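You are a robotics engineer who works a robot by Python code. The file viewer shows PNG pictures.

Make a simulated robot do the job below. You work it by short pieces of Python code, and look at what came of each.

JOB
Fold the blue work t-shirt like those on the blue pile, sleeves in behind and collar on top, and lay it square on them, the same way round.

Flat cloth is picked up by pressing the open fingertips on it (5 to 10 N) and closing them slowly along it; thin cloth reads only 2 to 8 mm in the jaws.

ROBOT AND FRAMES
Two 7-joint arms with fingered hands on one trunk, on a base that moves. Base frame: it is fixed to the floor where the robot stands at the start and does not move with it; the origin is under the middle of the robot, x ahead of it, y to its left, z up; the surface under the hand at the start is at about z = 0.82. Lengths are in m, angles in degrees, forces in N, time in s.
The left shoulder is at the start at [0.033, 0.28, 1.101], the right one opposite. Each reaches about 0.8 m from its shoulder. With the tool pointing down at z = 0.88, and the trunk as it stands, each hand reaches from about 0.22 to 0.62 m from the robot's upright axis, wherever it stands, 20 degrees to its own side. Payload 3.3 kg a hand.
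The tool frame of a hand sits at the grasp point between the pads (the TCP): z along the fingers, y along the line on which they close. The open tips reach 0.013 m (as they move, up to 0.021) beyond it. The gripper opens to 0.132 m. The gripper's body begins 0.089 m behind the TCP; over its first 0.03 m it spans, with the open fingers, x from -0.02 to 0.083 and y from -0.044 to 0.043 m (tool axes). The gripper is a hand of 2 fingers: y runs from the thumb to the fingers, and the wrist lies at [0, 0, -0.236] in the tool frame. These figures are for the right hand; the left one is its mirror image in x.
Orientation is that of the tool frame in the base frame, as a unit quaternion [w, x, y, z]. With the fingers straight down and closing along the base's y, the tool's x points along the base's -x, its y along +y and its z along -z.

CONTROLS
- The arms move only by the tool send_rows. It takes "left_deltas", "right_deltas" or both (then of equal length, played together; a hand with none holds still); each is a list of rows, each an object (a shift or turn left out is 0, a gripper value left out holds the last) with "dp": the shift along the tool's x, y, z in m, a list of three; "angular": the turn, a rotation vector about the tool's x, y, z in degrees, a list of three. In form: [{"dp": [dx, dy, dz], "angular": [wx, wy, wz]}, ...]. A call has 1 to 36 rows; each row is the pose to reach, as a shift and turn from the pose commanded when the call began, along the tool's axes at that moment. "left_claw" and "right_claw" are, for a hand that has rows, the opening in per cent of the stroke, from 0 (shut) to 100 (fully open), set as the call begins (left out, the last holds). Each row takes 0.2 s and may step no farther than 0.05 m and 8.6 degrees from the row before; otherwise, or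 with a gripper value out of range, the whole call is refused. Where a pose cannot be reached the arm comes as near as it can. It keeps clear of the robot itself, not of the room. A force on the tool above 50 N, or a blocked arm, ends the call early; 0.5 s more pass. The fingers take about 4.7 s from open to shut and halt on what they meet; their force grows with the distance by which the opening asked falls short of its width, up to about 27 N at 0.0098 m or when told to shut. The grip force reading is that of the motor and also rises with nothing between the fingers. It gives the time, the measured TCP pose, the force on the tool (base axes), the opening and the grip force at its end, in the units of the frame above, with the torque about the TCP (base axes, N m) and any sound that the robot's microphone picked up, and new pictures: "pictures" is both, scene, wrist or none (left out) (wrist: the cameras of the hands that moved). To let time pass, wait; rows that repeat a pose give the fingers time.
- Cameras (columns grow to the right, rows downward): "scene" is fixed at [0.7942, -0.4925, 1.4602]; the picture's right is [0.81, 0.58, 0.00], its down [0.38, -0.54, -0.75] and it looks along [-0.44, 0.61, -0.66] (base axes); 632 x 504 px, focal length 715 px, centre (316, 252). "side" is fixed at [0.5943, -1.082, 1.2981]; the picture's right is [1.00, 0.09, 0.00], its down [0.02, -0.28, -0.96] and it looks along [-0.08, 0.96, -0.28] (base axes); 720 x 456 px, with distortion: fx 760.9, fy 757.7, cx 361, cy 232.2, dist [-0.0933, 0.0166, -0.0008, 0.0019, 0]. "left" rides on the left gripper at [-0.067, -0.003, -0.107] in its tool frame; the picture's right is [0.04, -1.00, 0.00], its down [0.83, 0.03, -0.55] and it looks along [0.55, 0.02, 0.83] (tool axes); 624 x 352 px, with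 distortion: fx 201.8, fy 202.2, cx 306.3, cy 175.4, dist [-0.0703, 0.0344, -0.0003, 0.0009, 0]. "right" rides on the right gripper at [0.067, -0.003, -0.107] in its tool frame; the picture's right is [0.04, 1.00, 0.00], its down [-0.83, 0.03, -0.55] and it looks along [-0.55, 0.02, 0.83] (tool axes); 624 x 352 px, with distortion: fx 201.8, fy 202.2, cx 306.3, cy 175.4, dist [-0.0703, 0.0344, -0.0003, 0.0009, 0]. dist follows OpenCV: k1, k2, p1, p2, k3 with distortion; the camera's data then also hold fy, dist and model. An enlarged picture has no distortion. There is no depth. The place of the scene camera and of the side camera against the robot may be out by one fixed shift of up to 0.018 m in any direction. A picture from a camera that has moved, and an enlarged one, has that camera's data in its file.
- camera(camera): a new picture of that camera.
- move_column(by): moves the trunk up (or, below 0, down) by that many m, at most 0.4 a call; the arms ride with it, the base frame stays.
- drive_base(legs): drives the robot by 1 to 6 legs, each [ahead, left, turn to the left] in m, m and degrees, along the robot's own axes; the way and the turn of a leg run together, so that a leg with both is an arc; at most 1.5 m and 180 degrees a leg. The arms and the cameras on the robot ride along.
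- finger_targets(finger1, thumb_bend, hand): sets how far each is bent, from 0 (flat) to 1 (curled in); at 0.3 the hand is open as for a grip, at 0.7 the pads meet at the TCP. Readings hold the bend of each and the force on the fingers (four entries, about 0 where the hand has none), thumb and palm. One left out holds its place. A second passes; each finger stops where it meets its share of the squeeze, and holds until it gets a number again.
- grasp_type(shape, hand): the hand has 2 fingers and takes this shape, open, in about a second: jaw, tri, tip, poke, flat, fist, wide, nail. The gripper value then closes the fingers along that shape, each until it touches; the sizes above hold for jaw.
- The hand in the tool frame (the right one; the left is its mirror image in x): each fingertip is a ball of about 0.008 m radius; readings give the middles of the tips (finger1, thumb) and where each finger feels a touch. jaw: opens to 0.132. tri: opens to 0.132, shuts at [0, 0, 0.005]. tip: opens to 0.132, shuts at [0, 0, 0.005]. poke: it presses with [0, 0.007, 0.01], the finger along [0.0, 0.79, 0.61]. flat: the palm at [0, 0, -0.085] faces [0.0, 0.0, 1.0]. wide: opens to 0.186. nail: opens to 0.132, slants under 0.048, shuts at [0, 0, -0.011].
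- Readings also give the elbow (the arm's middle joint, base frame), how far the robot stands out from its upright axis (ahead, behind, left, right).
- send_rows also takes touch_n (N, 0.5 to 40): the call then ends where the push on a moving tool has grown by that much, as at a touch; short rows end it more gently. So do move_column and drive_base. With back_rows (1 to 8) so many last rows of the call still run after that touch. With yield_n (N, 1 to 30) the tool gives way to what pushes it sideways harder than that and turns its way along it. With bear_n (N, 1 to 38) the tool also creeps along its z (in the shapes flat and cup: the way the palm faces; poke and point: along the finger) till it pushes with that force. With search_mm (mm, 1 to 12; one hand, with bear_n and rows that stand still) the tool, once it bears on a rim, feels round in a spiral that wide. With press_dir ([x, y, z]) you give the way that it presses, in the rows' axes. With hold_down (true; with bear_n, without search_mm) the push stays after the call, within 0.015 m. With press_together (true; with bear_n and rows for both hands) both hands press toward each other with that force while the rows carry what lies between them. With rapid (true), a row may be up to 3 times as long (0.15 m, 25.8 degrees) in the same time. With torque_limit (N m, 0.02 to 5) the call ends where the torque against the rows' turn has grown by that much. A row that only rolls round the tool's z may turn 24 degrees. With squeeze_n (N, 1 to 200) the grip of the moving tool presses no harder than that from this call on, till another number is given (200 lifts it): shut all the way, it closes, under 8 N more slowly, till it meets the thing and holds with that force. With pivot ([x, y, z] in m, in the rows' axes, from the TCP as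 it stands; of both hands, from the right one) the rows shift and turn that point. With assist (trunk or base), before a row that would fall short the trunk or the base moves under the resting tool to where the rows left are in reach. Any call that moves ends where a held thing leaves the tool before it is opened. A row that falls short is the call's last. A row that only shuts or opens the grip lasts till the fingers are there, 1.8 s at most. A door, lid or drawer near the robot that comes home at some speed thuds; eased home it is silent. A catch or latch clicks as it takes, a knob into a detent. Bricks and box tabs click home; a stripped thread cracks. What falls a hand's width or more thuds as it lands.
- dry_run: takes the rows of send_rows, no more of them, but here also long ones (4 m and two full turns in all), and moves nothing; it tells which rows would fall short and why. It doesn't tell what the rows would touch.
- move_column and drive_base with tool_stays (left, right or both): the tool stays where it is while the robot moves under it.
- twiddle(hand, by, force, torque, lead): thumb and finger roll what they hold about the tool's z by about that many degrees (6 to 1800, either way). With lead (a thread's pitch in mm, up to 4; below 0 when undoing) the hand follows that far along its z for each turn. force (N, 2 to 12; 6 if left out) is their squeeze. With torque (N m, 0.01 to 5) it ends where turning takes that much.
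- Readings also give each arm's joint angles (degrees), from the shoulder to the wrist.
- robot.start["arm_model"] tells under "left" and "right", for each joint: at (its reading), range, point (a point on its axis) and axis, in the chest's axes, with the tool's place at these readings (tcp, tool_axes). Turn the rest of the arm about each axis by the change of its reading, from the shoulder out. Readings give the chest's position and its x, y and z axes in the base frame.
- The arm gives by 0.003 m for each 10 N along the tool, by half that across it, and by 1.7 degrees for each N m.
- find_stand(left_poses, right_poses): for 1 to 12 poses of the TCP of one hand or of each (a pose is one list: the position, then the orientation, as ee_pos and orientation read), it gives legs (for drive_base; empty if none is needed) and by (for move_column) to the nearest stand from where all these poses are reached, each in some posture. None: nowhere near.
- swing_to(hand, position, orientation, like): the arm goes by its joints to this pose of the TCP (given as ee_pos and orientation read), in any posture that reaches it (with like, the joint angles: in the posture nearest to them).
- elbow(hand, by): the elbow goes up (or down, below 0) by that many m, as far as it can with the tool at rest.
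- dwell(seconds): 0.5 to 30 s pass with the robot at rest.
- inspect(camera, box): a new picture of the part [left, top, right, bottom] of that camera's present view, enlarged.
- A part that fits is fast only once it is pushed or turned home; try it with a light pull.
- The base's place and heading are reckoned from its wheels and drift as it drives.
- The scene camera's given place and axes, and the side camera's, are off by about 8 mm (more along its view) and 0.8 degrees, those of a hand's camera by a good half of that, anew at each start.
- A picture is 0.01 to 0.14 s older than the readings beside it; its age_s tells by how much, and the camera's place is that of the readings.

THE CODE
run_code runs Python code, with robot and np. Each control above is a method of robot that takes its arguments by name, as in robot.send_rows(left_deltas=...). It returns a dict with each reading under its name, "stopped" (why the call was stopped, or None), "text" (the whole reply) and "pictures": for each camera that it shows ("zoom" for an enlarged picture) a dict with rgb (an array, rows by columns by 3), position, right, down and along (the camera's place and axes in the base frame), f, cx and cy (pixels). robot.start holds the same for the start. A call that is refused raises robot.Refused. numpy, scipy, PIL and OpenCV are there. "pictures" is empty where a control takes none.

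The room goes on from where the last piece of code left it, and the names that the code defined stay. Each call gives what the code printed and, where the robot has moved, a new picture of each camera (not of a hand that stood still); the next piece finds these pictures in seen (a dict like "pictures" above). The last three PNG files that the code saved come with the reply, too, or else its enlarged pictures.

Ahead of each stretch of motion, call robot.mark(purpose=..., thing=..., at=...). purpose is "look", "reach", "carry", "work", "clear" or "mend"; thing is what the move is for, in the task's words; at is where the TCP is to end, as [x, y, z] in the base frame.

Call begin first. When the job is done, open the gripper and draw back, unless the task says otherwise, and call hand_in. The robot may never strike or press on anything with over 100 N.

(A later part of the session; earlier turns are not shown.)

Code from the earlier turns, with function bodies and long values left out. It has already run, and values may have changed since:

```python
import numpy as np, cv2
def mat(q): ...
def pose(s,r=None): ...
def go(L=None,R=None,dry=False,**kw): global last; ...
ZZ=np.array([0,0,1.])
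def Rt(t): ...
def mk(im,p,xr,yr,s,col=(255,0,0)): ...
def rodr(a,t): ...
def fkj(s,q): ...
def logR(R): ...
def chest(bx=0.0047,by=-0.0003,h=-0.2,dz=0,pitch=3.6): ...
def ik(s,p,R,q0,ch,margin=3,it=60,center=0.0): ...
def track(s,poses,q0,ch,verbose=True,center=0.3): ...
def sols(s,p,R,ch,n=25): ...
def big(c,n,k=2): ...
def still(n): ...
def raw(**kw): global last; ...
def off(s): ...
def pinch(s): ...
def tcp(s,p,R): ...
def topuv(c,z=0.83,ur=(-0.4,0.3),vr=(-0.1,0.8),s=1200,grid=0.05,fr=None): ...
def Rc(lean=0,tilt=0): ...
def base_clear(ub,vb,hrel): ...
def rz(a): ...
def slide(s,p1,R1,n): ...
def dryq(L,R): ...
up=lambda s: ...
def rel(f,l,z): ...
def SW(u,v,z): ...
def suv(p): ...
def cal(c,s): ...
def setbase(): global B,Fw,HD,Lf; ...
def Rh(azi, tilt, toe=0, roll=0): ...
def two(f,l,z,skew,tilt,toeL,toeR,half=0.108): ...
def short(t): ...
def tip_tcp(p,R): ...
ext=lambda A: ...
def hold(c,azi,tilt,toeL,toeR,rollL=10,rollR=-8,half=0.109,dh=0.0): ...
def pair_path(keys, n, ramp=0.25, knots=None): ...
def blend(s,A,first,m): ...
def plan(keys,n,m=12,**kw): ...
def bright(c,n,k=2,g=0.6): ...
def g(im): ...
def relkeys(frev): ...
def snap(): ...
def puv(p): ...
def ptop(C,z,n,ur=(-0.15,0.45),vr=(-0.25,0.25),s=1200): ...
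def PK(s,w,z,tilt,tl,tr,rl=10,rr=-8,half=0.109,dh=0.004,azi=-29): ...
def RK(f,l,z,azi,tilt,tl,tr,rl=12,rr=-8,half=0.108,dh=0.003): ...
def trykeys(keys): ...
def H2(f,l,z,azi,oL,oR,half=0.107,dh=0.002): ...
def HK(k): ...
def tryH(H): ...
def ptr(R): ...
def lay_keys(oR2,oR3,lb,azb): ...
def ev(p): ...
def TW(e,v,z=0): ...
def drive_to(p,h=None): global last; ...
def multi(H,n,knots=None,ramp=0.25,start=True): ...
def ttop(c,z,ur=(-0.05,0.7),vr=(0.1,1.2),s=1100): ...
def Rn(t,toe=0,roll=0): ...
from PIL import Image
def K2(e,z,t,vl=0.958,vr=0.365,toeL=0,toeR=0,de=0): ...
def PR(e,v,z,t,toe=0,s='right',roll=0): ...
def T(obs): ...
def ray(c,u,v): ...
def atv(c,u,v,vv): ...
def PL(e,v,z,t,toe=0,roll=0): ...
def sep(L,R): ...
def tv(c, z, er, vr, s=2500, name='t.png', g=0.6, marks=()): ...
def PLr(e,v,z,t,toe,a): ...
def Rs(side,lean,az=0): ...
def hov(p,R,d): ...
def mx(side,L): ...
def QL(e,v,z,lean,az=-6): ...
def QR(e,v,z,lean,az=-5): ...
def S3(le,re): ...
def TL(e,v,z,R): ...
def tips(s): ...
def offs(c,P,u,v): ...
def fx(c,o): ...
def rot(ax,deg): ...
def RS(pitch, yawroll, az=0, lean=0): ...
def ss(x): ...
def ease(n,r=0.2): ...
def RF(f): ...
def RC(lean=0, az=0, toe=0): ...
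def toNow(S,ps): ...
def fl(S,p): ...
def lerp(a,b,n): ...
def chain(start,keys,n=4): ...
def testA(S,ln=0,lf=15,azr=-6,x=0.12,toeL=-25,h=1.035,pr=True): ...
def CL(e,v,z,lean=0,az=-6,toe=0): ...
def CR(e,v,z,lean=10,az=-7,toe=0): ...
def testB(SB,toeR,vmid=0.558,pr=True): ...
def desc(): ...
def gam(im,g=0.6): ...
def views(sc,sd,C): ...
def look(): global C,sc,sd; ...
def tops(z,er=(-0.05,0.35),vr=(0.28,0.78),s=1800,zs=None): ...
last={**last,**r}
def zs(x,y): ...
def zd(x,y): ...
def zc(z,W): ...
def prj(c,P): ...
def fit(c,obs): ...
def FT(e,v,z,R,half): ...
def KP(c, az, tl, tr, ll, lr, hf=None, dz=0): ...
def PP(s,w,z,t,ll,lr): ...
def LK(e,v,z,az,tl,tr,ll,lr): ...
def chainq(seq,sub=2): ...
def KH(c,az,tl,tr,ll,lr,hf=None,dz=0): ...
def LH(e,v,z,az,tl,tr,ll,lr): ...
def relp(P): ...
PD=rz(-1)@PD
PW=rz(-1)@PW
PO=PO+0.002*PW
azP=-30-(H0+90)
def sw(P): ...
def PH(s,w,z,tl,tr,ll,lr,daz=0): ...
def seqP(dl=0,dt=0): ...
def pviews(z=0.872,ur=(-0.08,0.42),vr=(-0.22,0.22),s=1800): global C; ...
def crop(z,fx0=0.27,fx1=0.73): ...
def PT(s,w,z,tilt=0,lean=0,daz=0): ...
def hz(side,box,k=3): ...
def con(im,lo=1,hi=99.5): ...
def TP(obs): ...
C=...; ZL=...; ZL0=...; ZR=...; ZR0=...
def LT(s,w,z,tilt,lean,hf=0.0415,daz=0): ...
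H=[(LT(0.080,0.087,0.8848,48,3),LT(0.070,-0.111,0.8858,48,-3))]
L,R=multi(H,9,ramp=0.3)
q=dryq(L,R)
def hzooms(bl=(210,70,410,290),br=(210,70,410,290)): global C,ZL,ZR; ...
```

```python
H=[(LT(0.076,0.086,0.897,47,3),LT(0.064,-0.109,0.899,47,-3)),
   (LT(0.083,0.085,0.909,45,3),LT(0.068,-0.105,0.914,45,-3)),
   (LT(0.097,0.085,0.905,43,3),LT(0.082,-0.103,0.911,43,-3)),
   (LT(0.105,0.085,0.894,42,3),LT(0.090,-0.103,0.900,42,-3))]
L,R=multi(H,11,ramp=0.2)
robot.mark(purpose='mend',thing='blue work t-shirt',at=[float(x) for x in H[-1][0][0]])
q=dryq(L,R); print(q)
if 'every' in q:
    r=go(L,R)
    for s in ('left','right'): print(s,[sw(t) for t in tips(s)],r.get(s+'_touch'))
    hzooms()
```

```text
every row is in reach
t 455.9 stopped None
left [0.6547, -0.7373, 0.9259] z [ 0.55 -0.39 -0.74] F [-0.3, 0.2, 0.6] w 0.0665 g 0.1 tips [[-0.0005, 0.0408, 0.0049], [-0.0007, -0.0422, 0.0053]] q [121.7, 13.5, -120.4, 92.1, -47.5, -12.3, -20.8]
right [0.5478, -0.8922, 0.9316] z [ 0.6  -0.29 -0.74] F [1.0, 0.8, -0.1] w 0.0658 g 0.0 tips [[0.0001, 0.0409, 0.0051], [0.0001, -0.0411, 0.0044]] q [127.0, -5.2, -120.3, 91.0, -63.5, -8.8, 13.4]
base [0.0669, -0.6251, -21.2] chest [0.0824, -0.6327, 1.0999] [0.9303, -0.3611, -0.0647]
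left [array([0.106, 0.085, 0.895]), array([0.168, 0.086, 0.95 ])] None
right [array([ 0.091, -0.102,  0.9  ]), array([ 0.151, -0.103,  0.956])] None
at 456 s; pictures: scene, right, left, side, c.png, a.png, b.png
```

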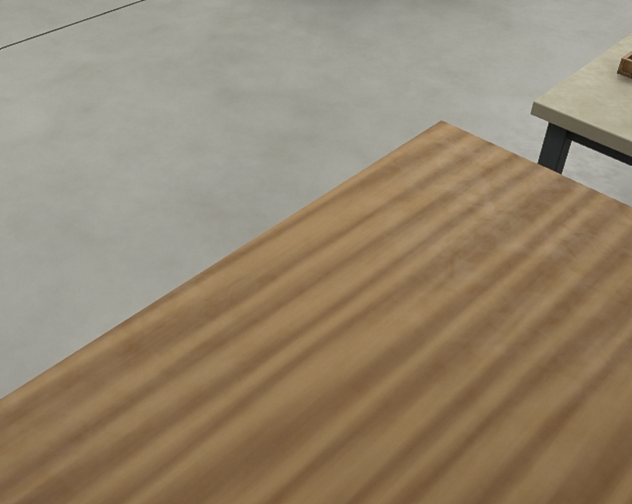

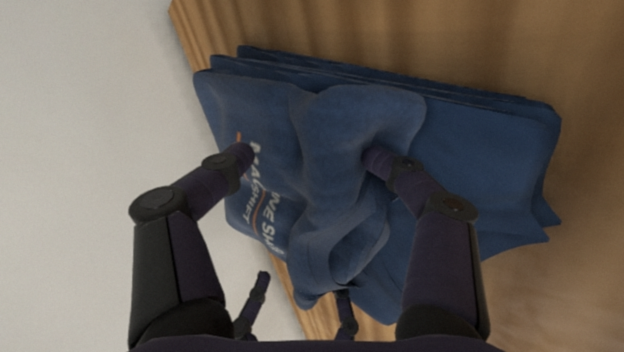

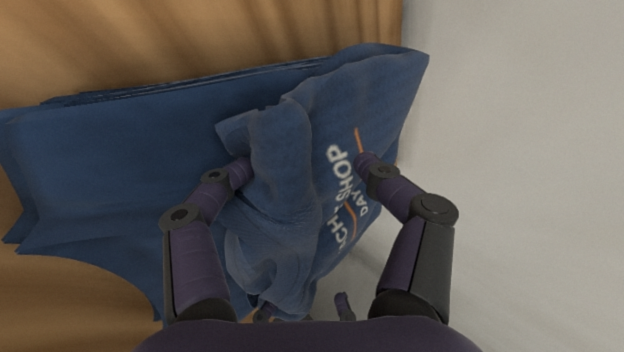

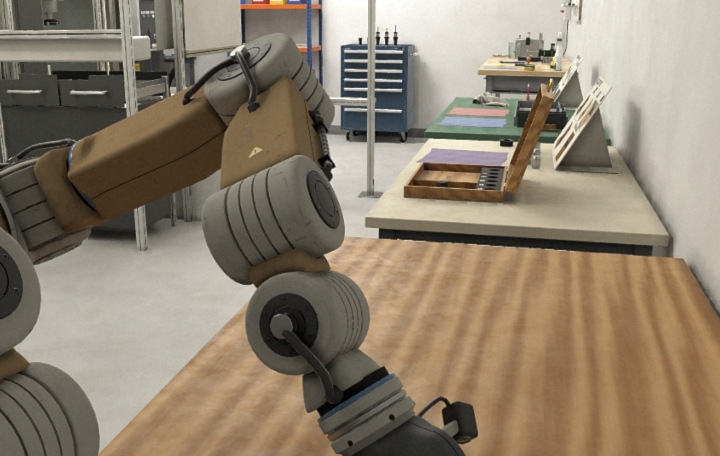

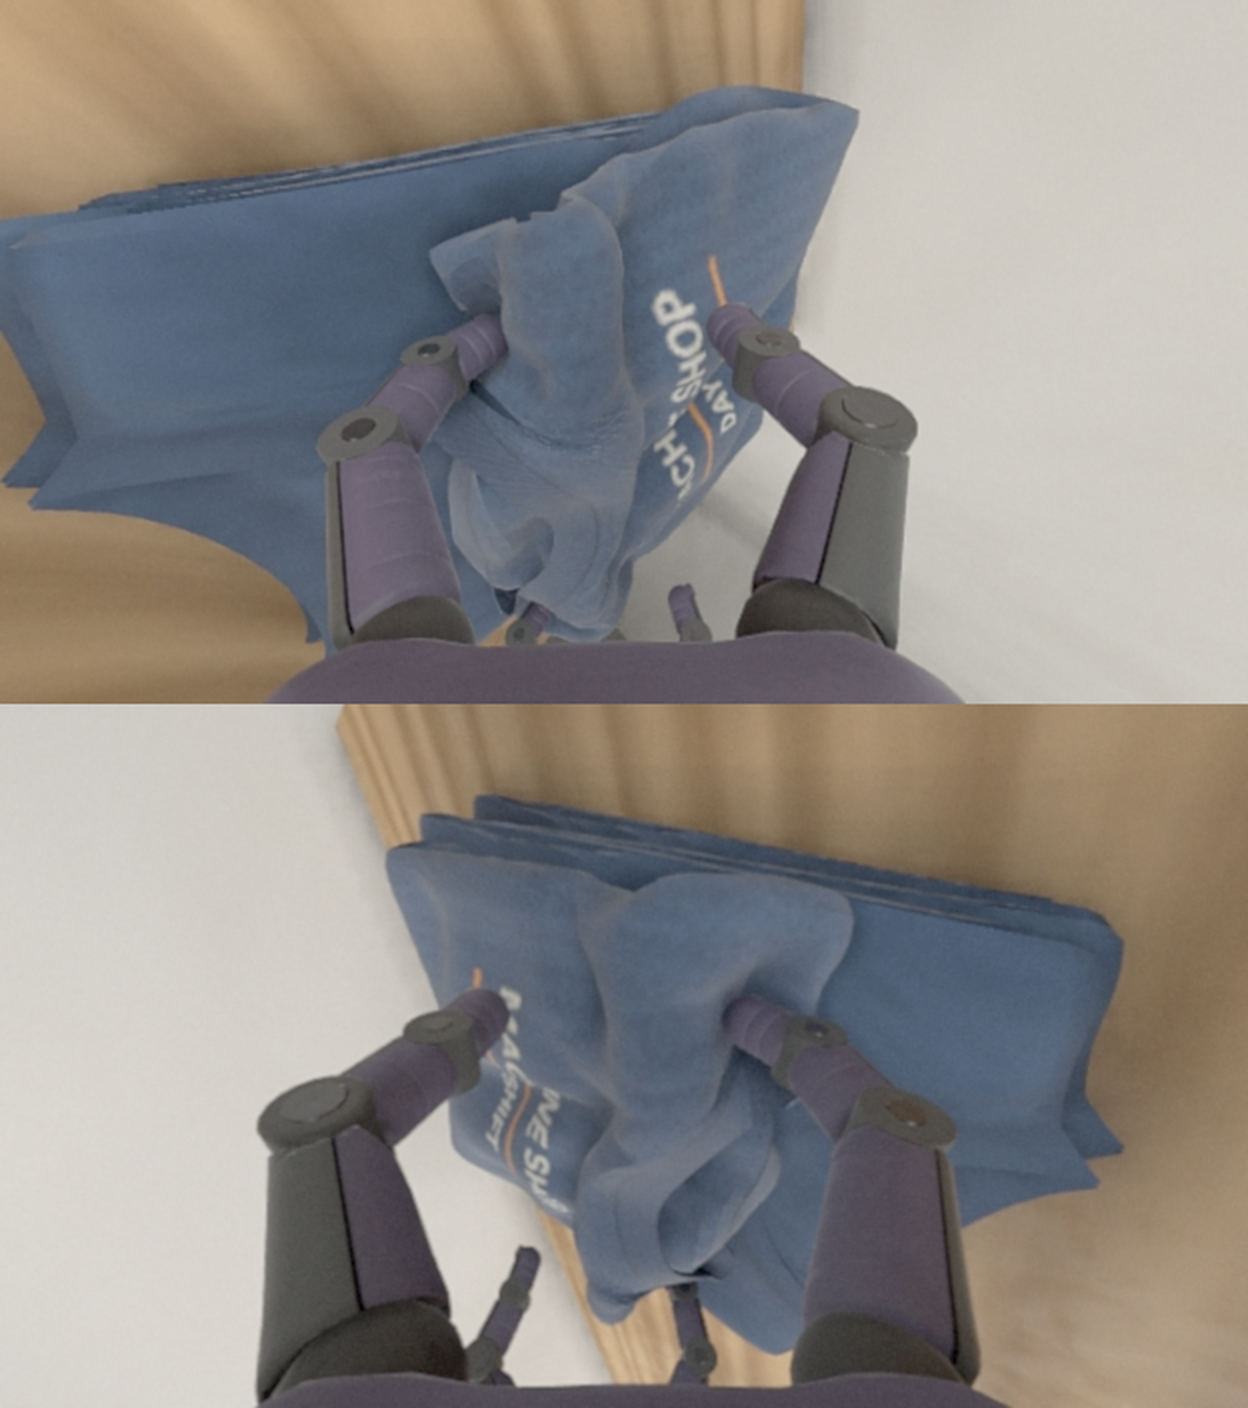

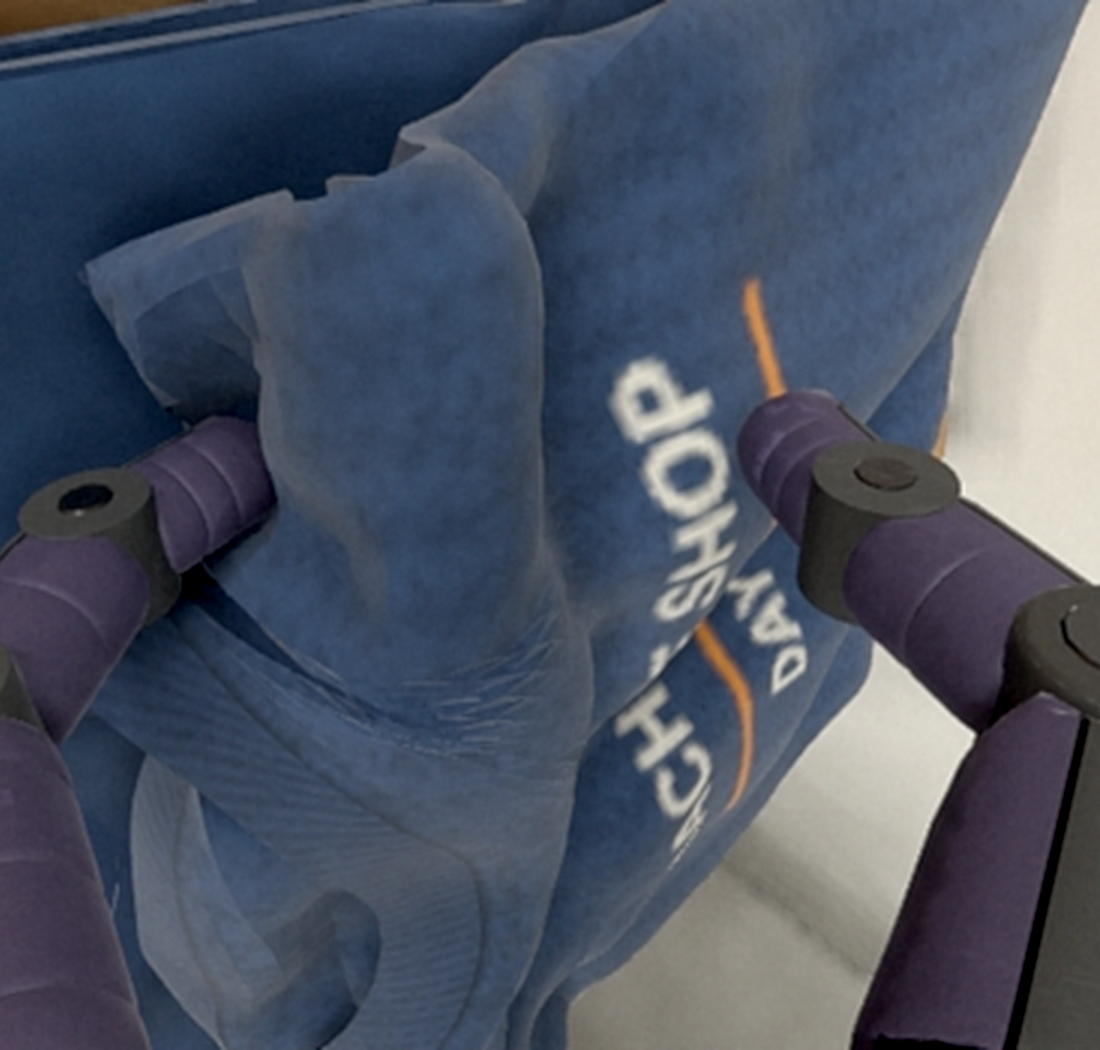

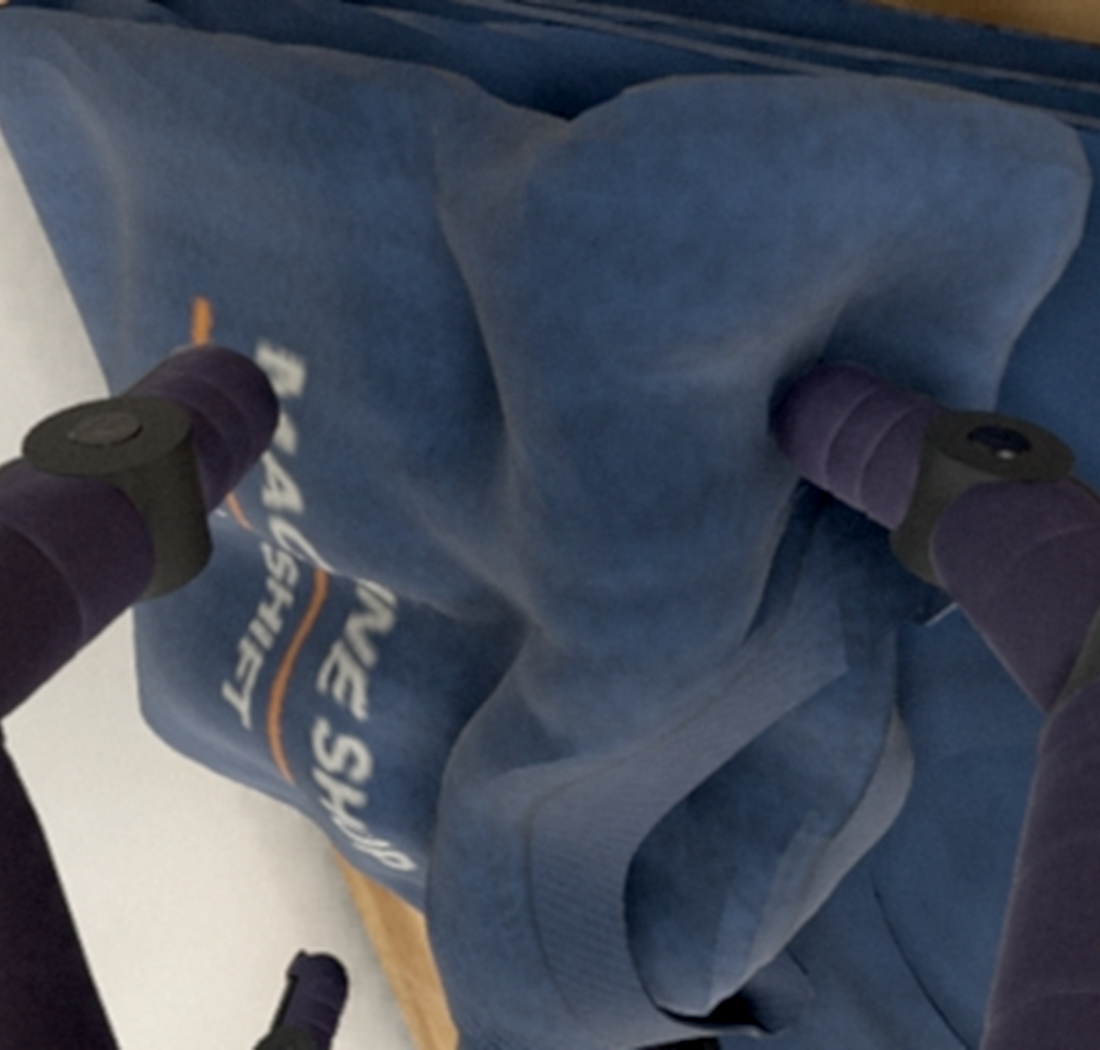

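```python
pl,Rl=pose('left'); pr,Rr=pose('right')
pdir=[float(x) for x in (Rl.T@(-ZZ)+Rr.T@(-ZZ))/2]; print(pdir)
robot.mark(purpose='mend',thing='blue work t-shirt',at=[float(x) for x in pl-0.06*PD])
L=[(pl-0.004*ZZ,Rl)]*4; R=[(pr-0.005*ZZ,Rr)]*4
r=go(L,R,bear_n=3,press_dir=pdir)
for s in ('left','right'): print(s,[sw(t) for t in tips(s)],r.get(s+'_touch'),r.get(s+'_mean force'))
pl,Rl=pose('left'); pr,Rr=pose('right')
s_=ease(9,0.3)
L=[(pl+x*(-0.032*PD+0.004*PW),Rl) for x in s_]; R=[(pr+x*(-0.022*PD-0.002*PW),Rr) for x in s_]
r=go(L,R,bear_n=3,press_dir=pdir)
for s in ('left','right'): print(s,[sw(t) for t in tips(s)],r.get(s+'_touch'))
hzooms()
```

```text
[-8.914521214042903e-06, 0.6705733637903766, 0.7406090020575363]
t 457.3 stopped None
left [0.6544, -0.7368, 0.9202] z [ 0.55 -0.39 -0.74] F [-0.6, 0.7, 1.8] w 0.0655 g 0.2 tips [[0.0, 0.0395, 0.0045], [-0.0007, -0.0422, 0.0053]] q [120.9, 13.5, -120.7, 92.1, -47.1, -13.0, -21.0]
right [0.547, -0.8919, 0.924] z [ 0.6  -0.29 -0.74] F [1.2, 0.6, 1.7] w 0.0646 g 0.1 tips [[0.0, 0.0398, 0.005], [0.0001, -0.0411, 0.0044]] q [126.0, -5.4, -120.7, 91.1, -63.3, -9.8, 13.8]
base [0.067, -0.6251, -21.2] chest [0.0819, -0.6326, 1.0999] [0.9303, -0.3611, -0.0642]
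left [array([0.106, 0.085, 0.89 ]), array([0.167, 0.086, 0.945])] None [-0.35, 0.42, 1.35]
right [array([ 0.091, -0.102,  0.894]), array([ 0.151, -0.103,  0.948])] None [1.18, 0.62, 1.19]
t 459.6 stopped None
left [0.6293, -0.7179, 0.9182] z [ 0.55 -0.39 -0.74] F [1.7, -0.7, 3.9] w 0.0644 g 0.1 tips [[0.0003, 0.0397, 0.0045], [-0.0007, -0.0422, 0.0053]] q [122.6, 16.7, -119.8, 102.1, -49.7, -17.4, -16.1]
right [0.5278, -0.8829, 0.9198] z [ 0.6  -0.29 -0.74] F [2.1, 0.4, 1.2] w 0.0651 g 0.0 tips [[0.0, 0.0398, 0.005], [0.0001, -0.0411, 0.0044]] q [126.7, -5.5, -119.2, 96.5, -65.7, -11.3, 18.8]
base [0.067, -0.6251, -21.2] chest [0.0821, -0.6326, 1.1] [0.9303, -0.3611, -0.0644]
left [array([0.075, 0.089, 0.888]), array([0.136, 0.09 , 0.943])] None
right [array([ 0.07 , -0.104,  0.89 ]), array([ 0.129, -0.104,  0.944])] None
at 460 s; pictures: scene, right, left, side, c.png, a.png, b.png
```

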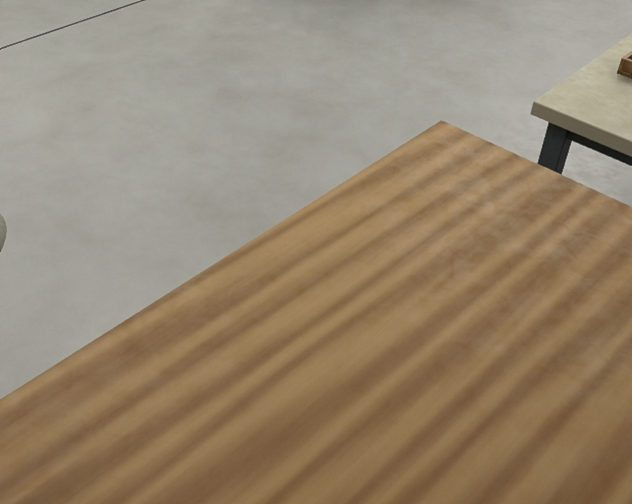

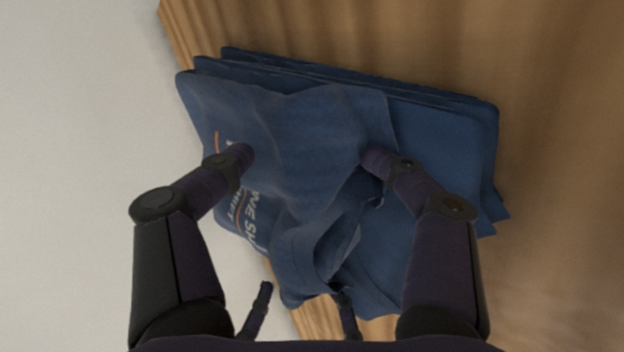

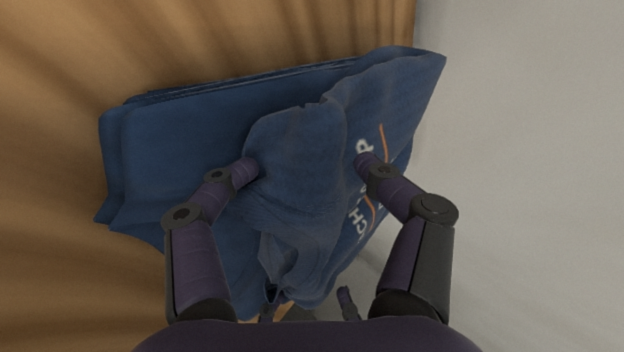

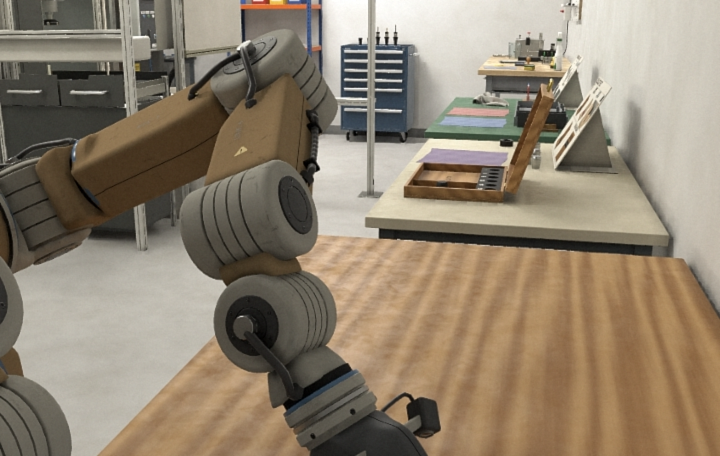

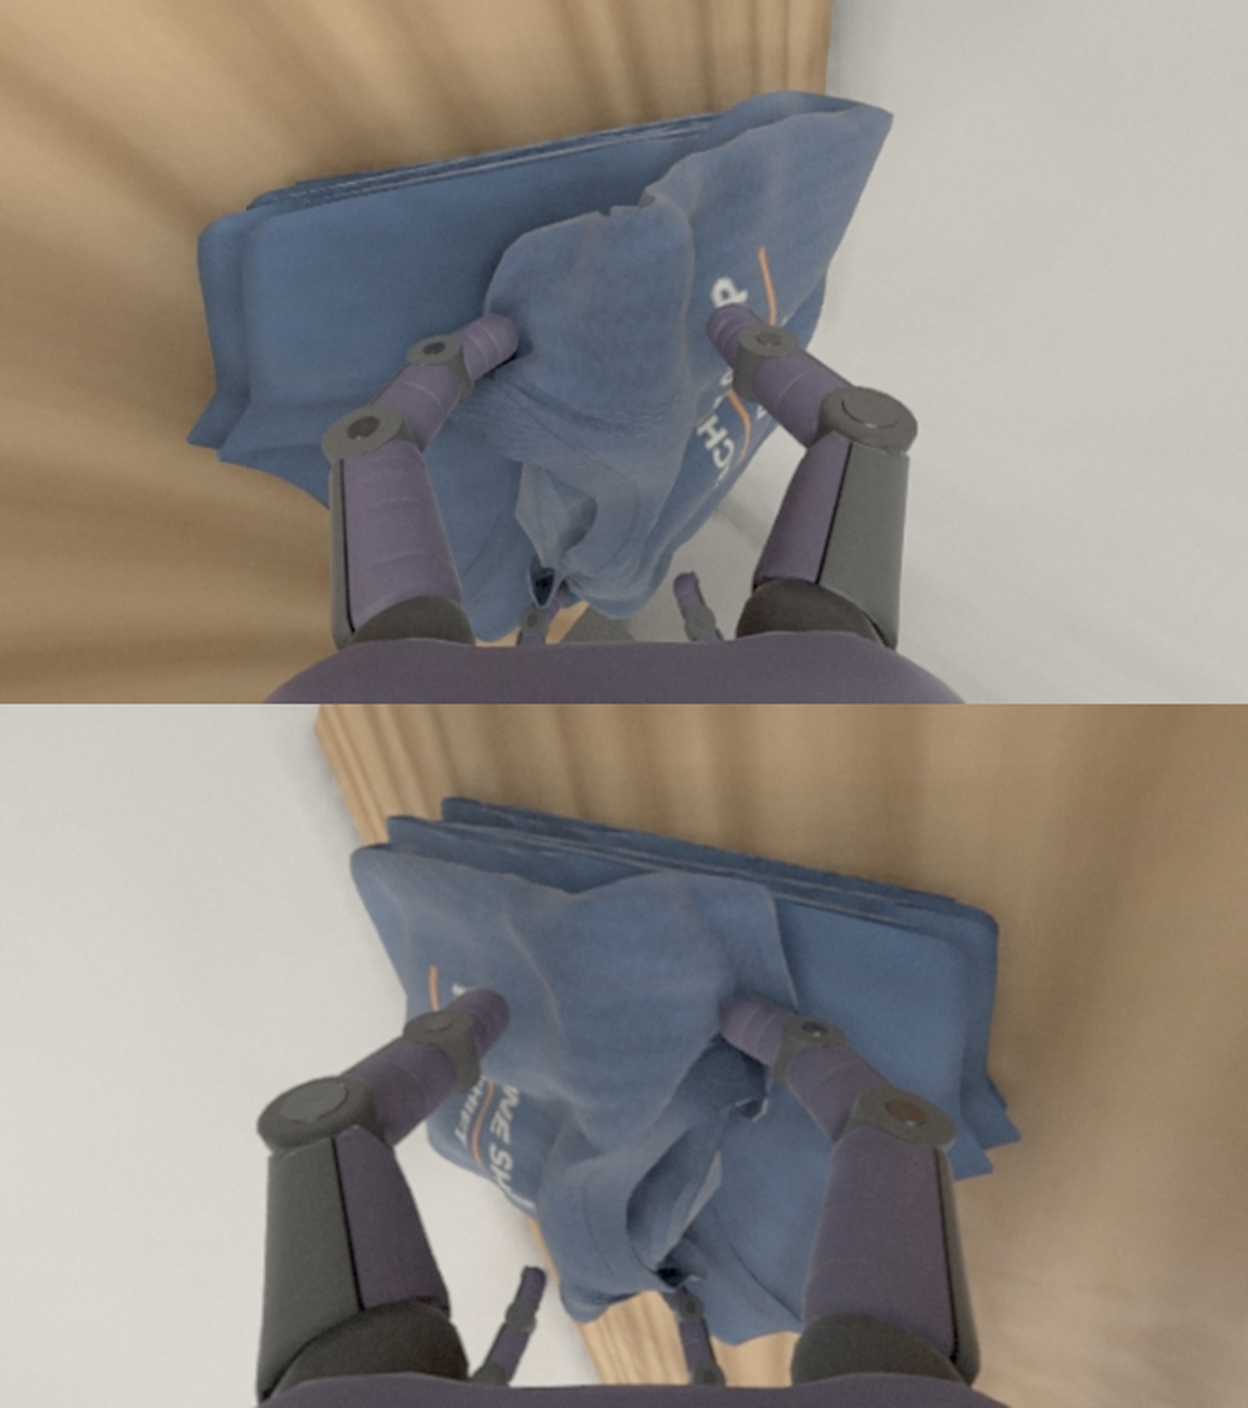

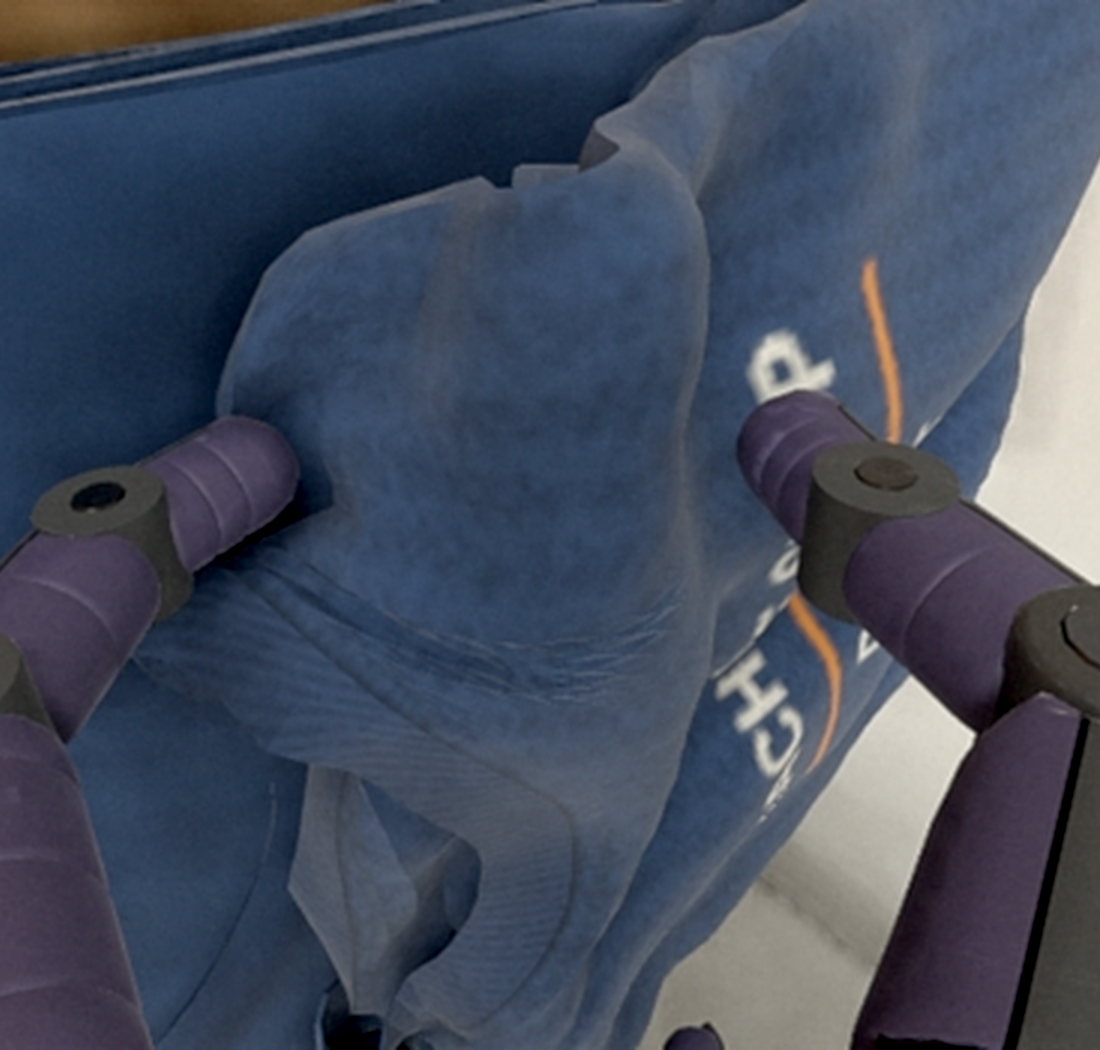

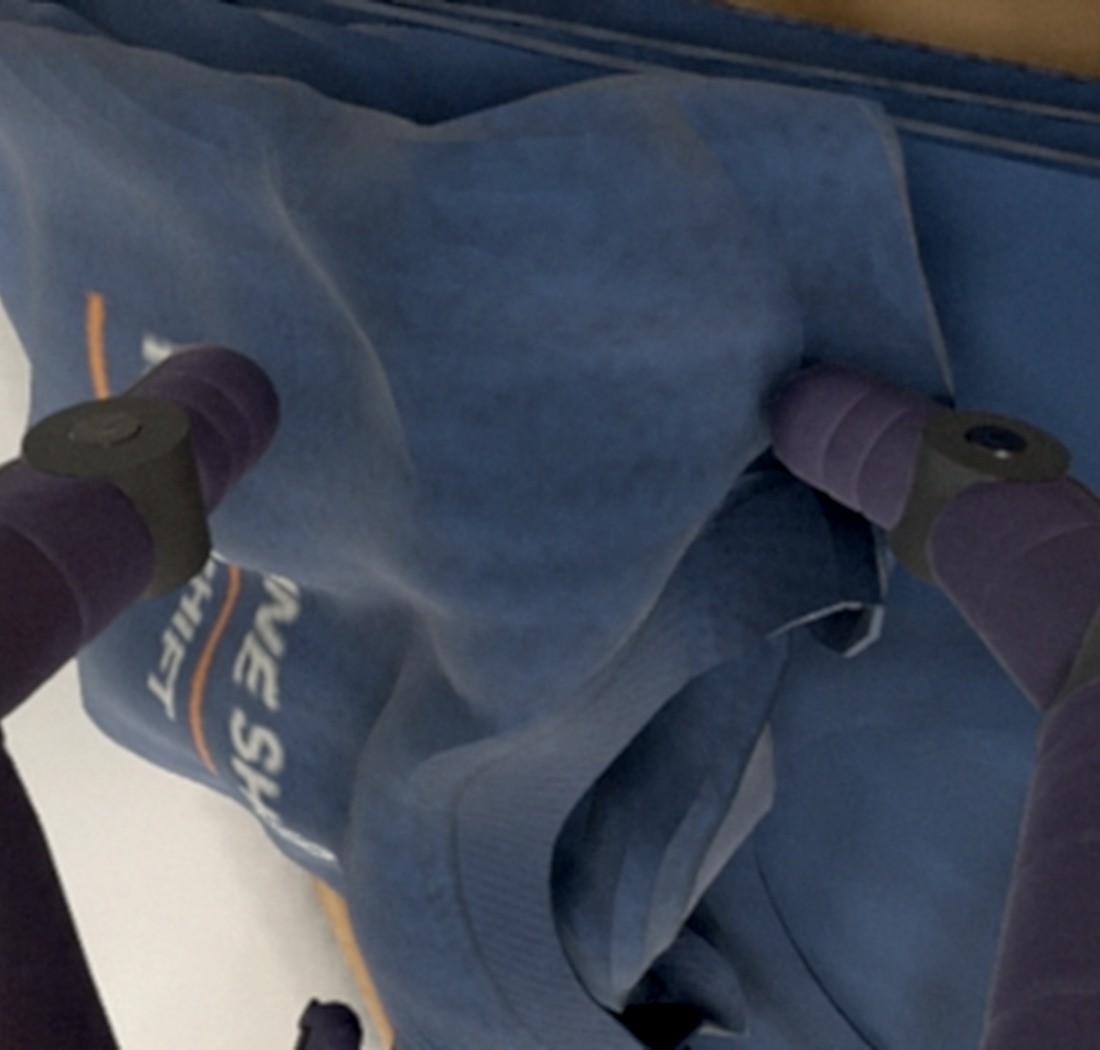

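```python
pl,Rl=pose('left'); pr,Rr=pose('right')
s_=ease(9,0.3)
L=[(pl+x*(-0.036*PD+0.004*PW),Rl) for x in s_]; R=[(pr+x*(-0.028*PD-0.002*PW),Rr) for x in s_]
robot.mark(purpose='mend',thing='blue work t-shirt',at=[float(x) for x in L[-1][0]])
r=go(L,R,bear_n=3,press_dir=pdir)
for s in ('left','right'): print(s,[sw(t) for t in tips(s)],r.get(s+'_touch'))
hzooms()
```

```text
t 462.0 stopped None
left [0.5999, -0.6966, 0.9204] z [ 0.55 -0.39 -0.74] F [1.5, -1.0, 4.3] w 0.0672 g 0.0 tips [[0.0002, 0.0421, 0.0053], [-0.0007, -0.0422, 0.0053]] q [125.0, 19.7, -118.7, 112.5, -53.2, -20.9, -9.8]
right [0.5026, -0.8707, 0.9197] z [ 0.6  -0.29 -0.74] F [3.5, -0.5, 2.5] w 0.066 g 0.0 tips [[-0.0007, 0.0415, 0.006], [0.0001, -0.0411, 0.0044]] q [128.1, -6.1, -116.8, 103.1, -69.1, -12.1, 25.7]
base [0.067, -0.6251, -21.2] chest [0.082, -0.6326, 1.1] [0.9303, -0.3611, -0.0643]
left [array([0.038, 0.092, 0.888]), array([0.1  , 0.093, 0.945])] None
right [array([ 0.041, -0.105,  0.888]), array([ 0.101, -0.107,  0.944])] None
at 463 s; pictures: scene, right, left, side, c.png, a.png, b.png
```

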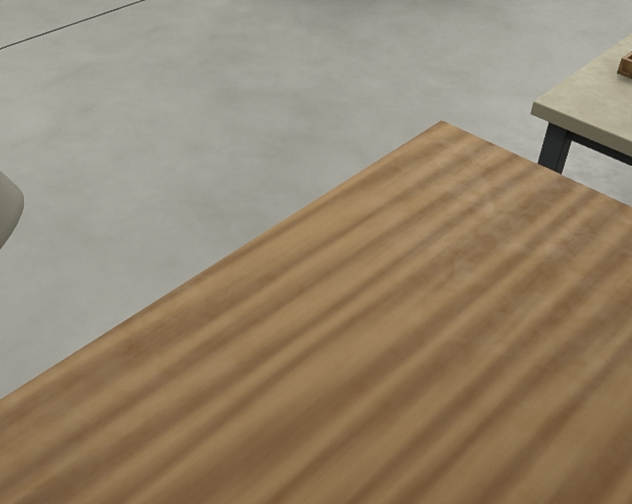

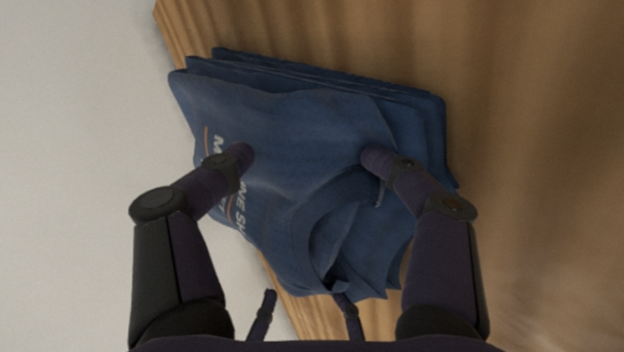

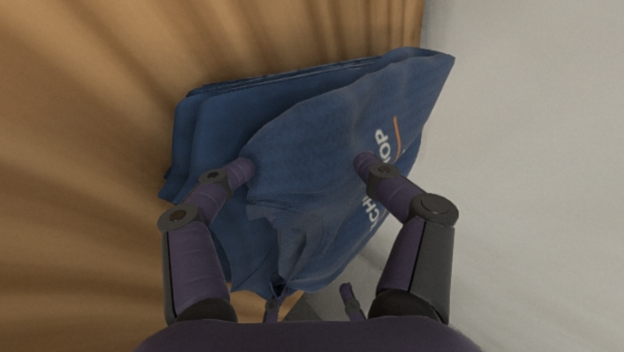

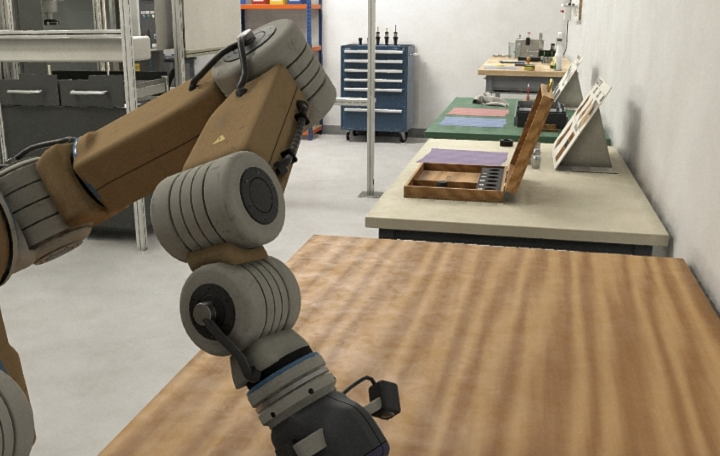

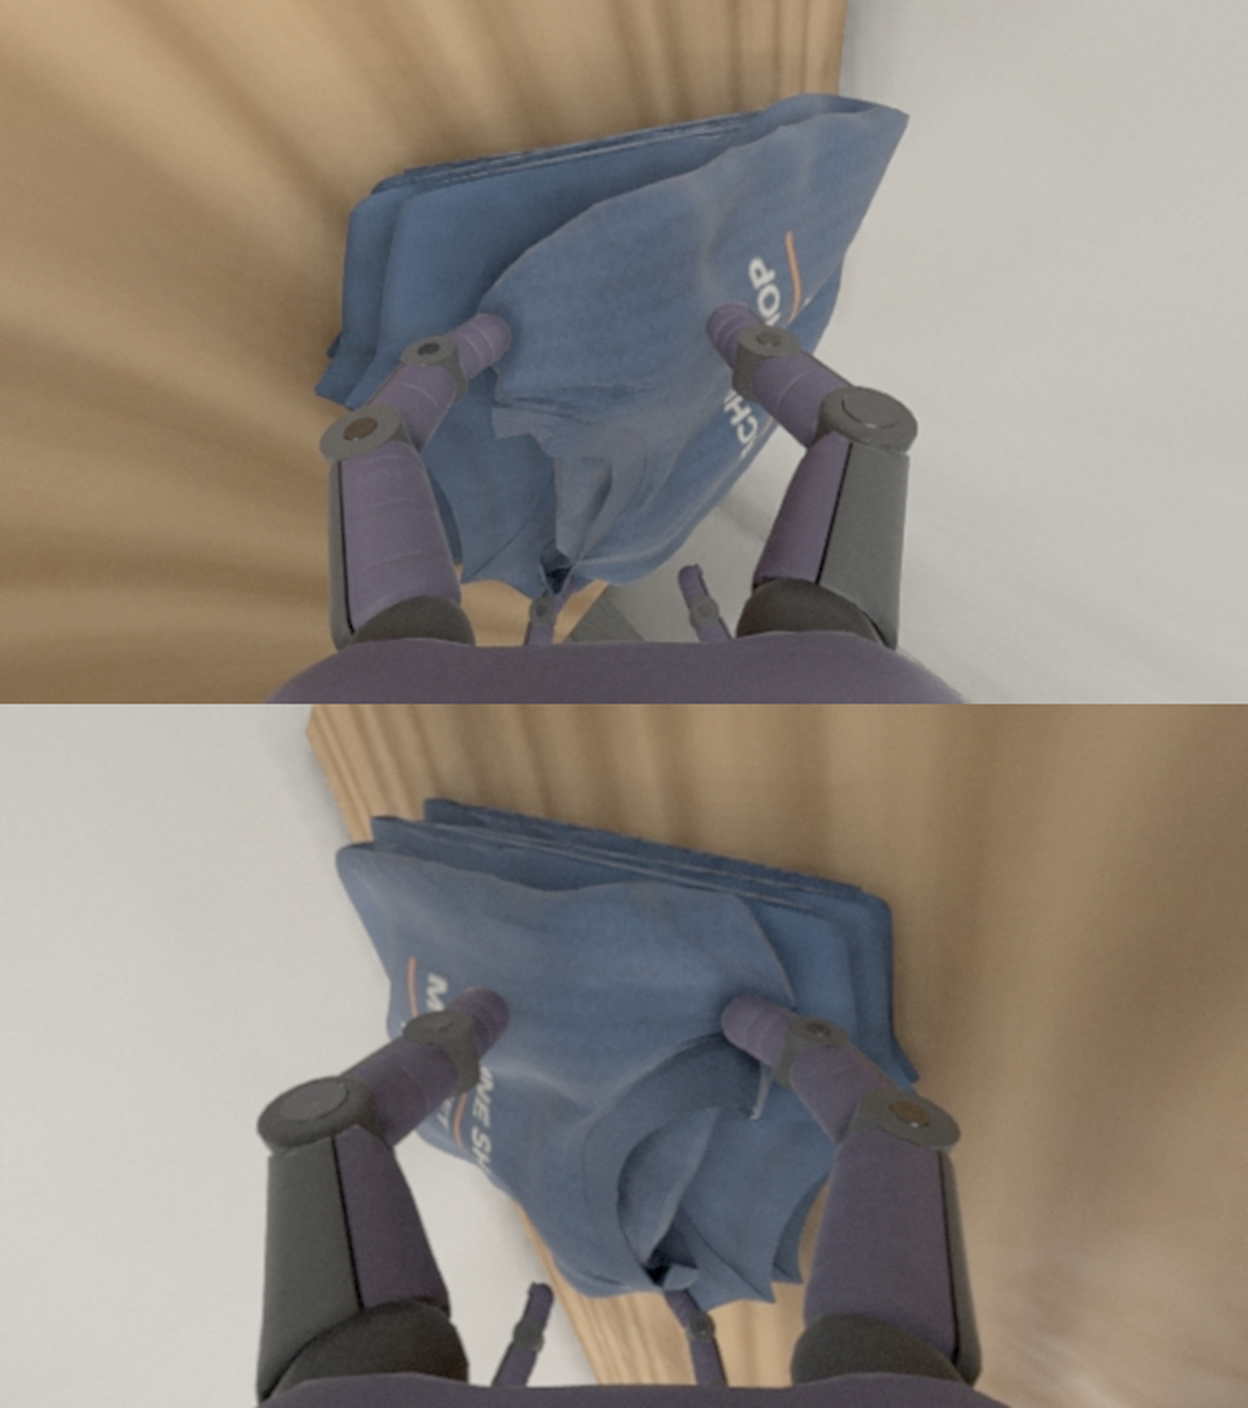

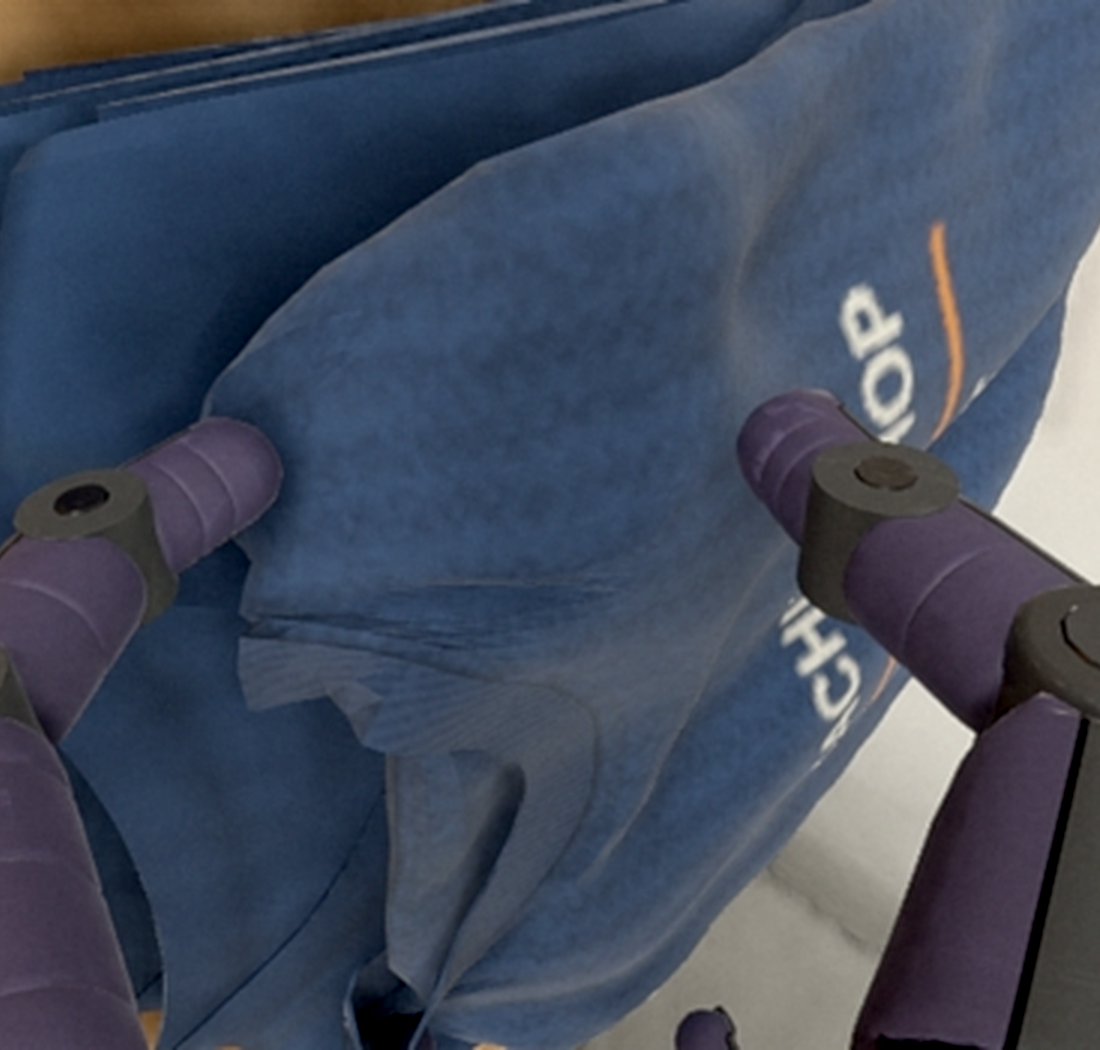

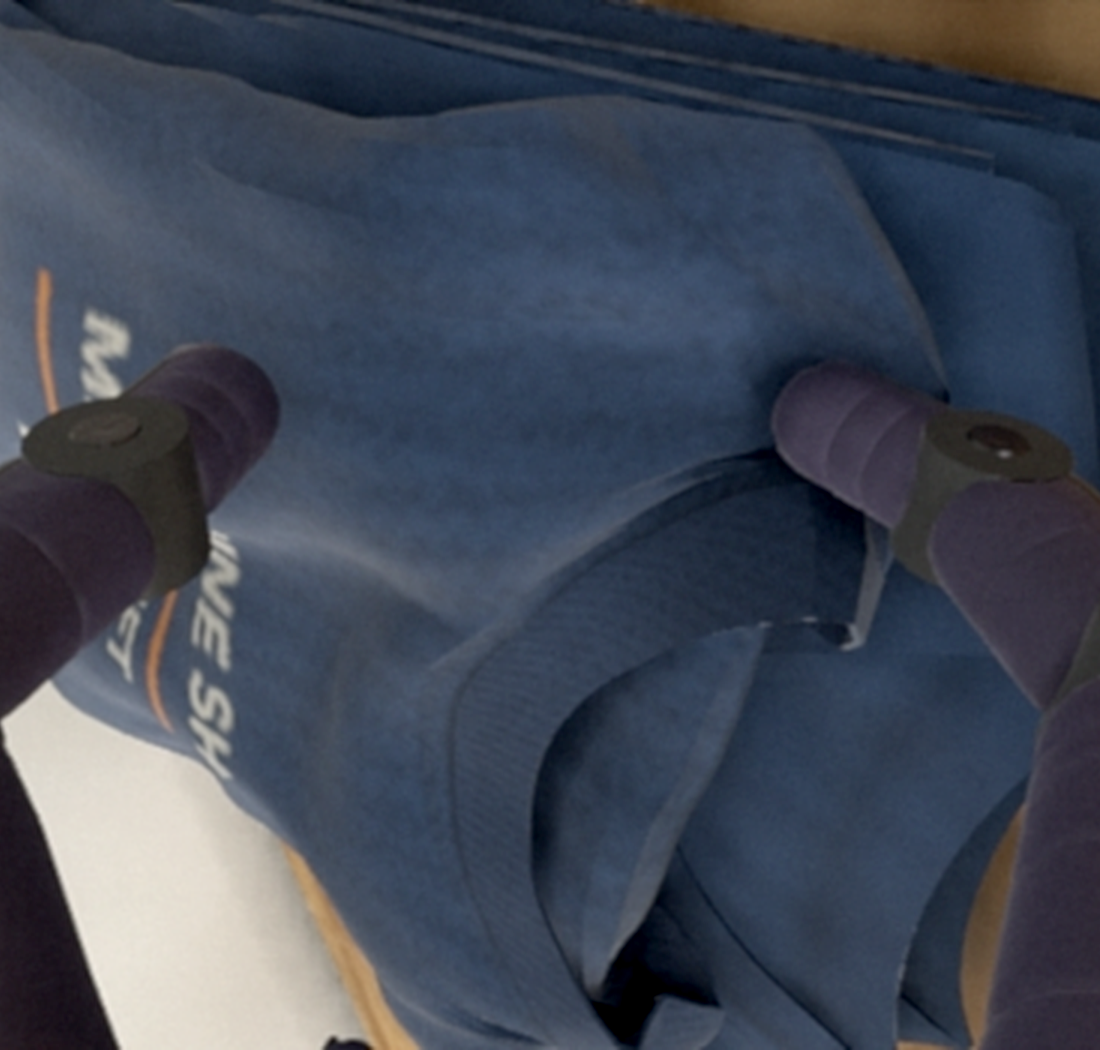

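```python
for nm,a,b in [('orange L',(938,228),None),('front band centre',(523,790),(532,800)),('seam centre',(597,760),(452,770)),('L tip',(243,705),(718,1012)),('back panel edge',(388,800),(655,905)),('R tip',(352,985),(855,645))]:
    if b: print(nm,TP([(ZL,a[0]+400,a[1]),(ZR,b[0]+400,b[1])]))
ptop(C,0.905,'a.png',ur=(-0.08,0.42),vr=(-0.22,0.22),s=1800)
```

```text
front band centre (array([ 0.076, -0.003,  0.905]), array([0.001, 0.001]))
seam centre (array([ 0.093, -0.003,  0.911]), array([0.001, 0.001]))
L tip (array([0.03 , 0.048, 0.889]), array([0.001, 0.001]))
back panel edge (array([0.048, 0.013, 0.897]), array([0.001, 0.001]))
R tip (array([ 0.033, -0.064,  0.883]), array([0.004, 0.004]))
at 463 s; pictures: a.png
```

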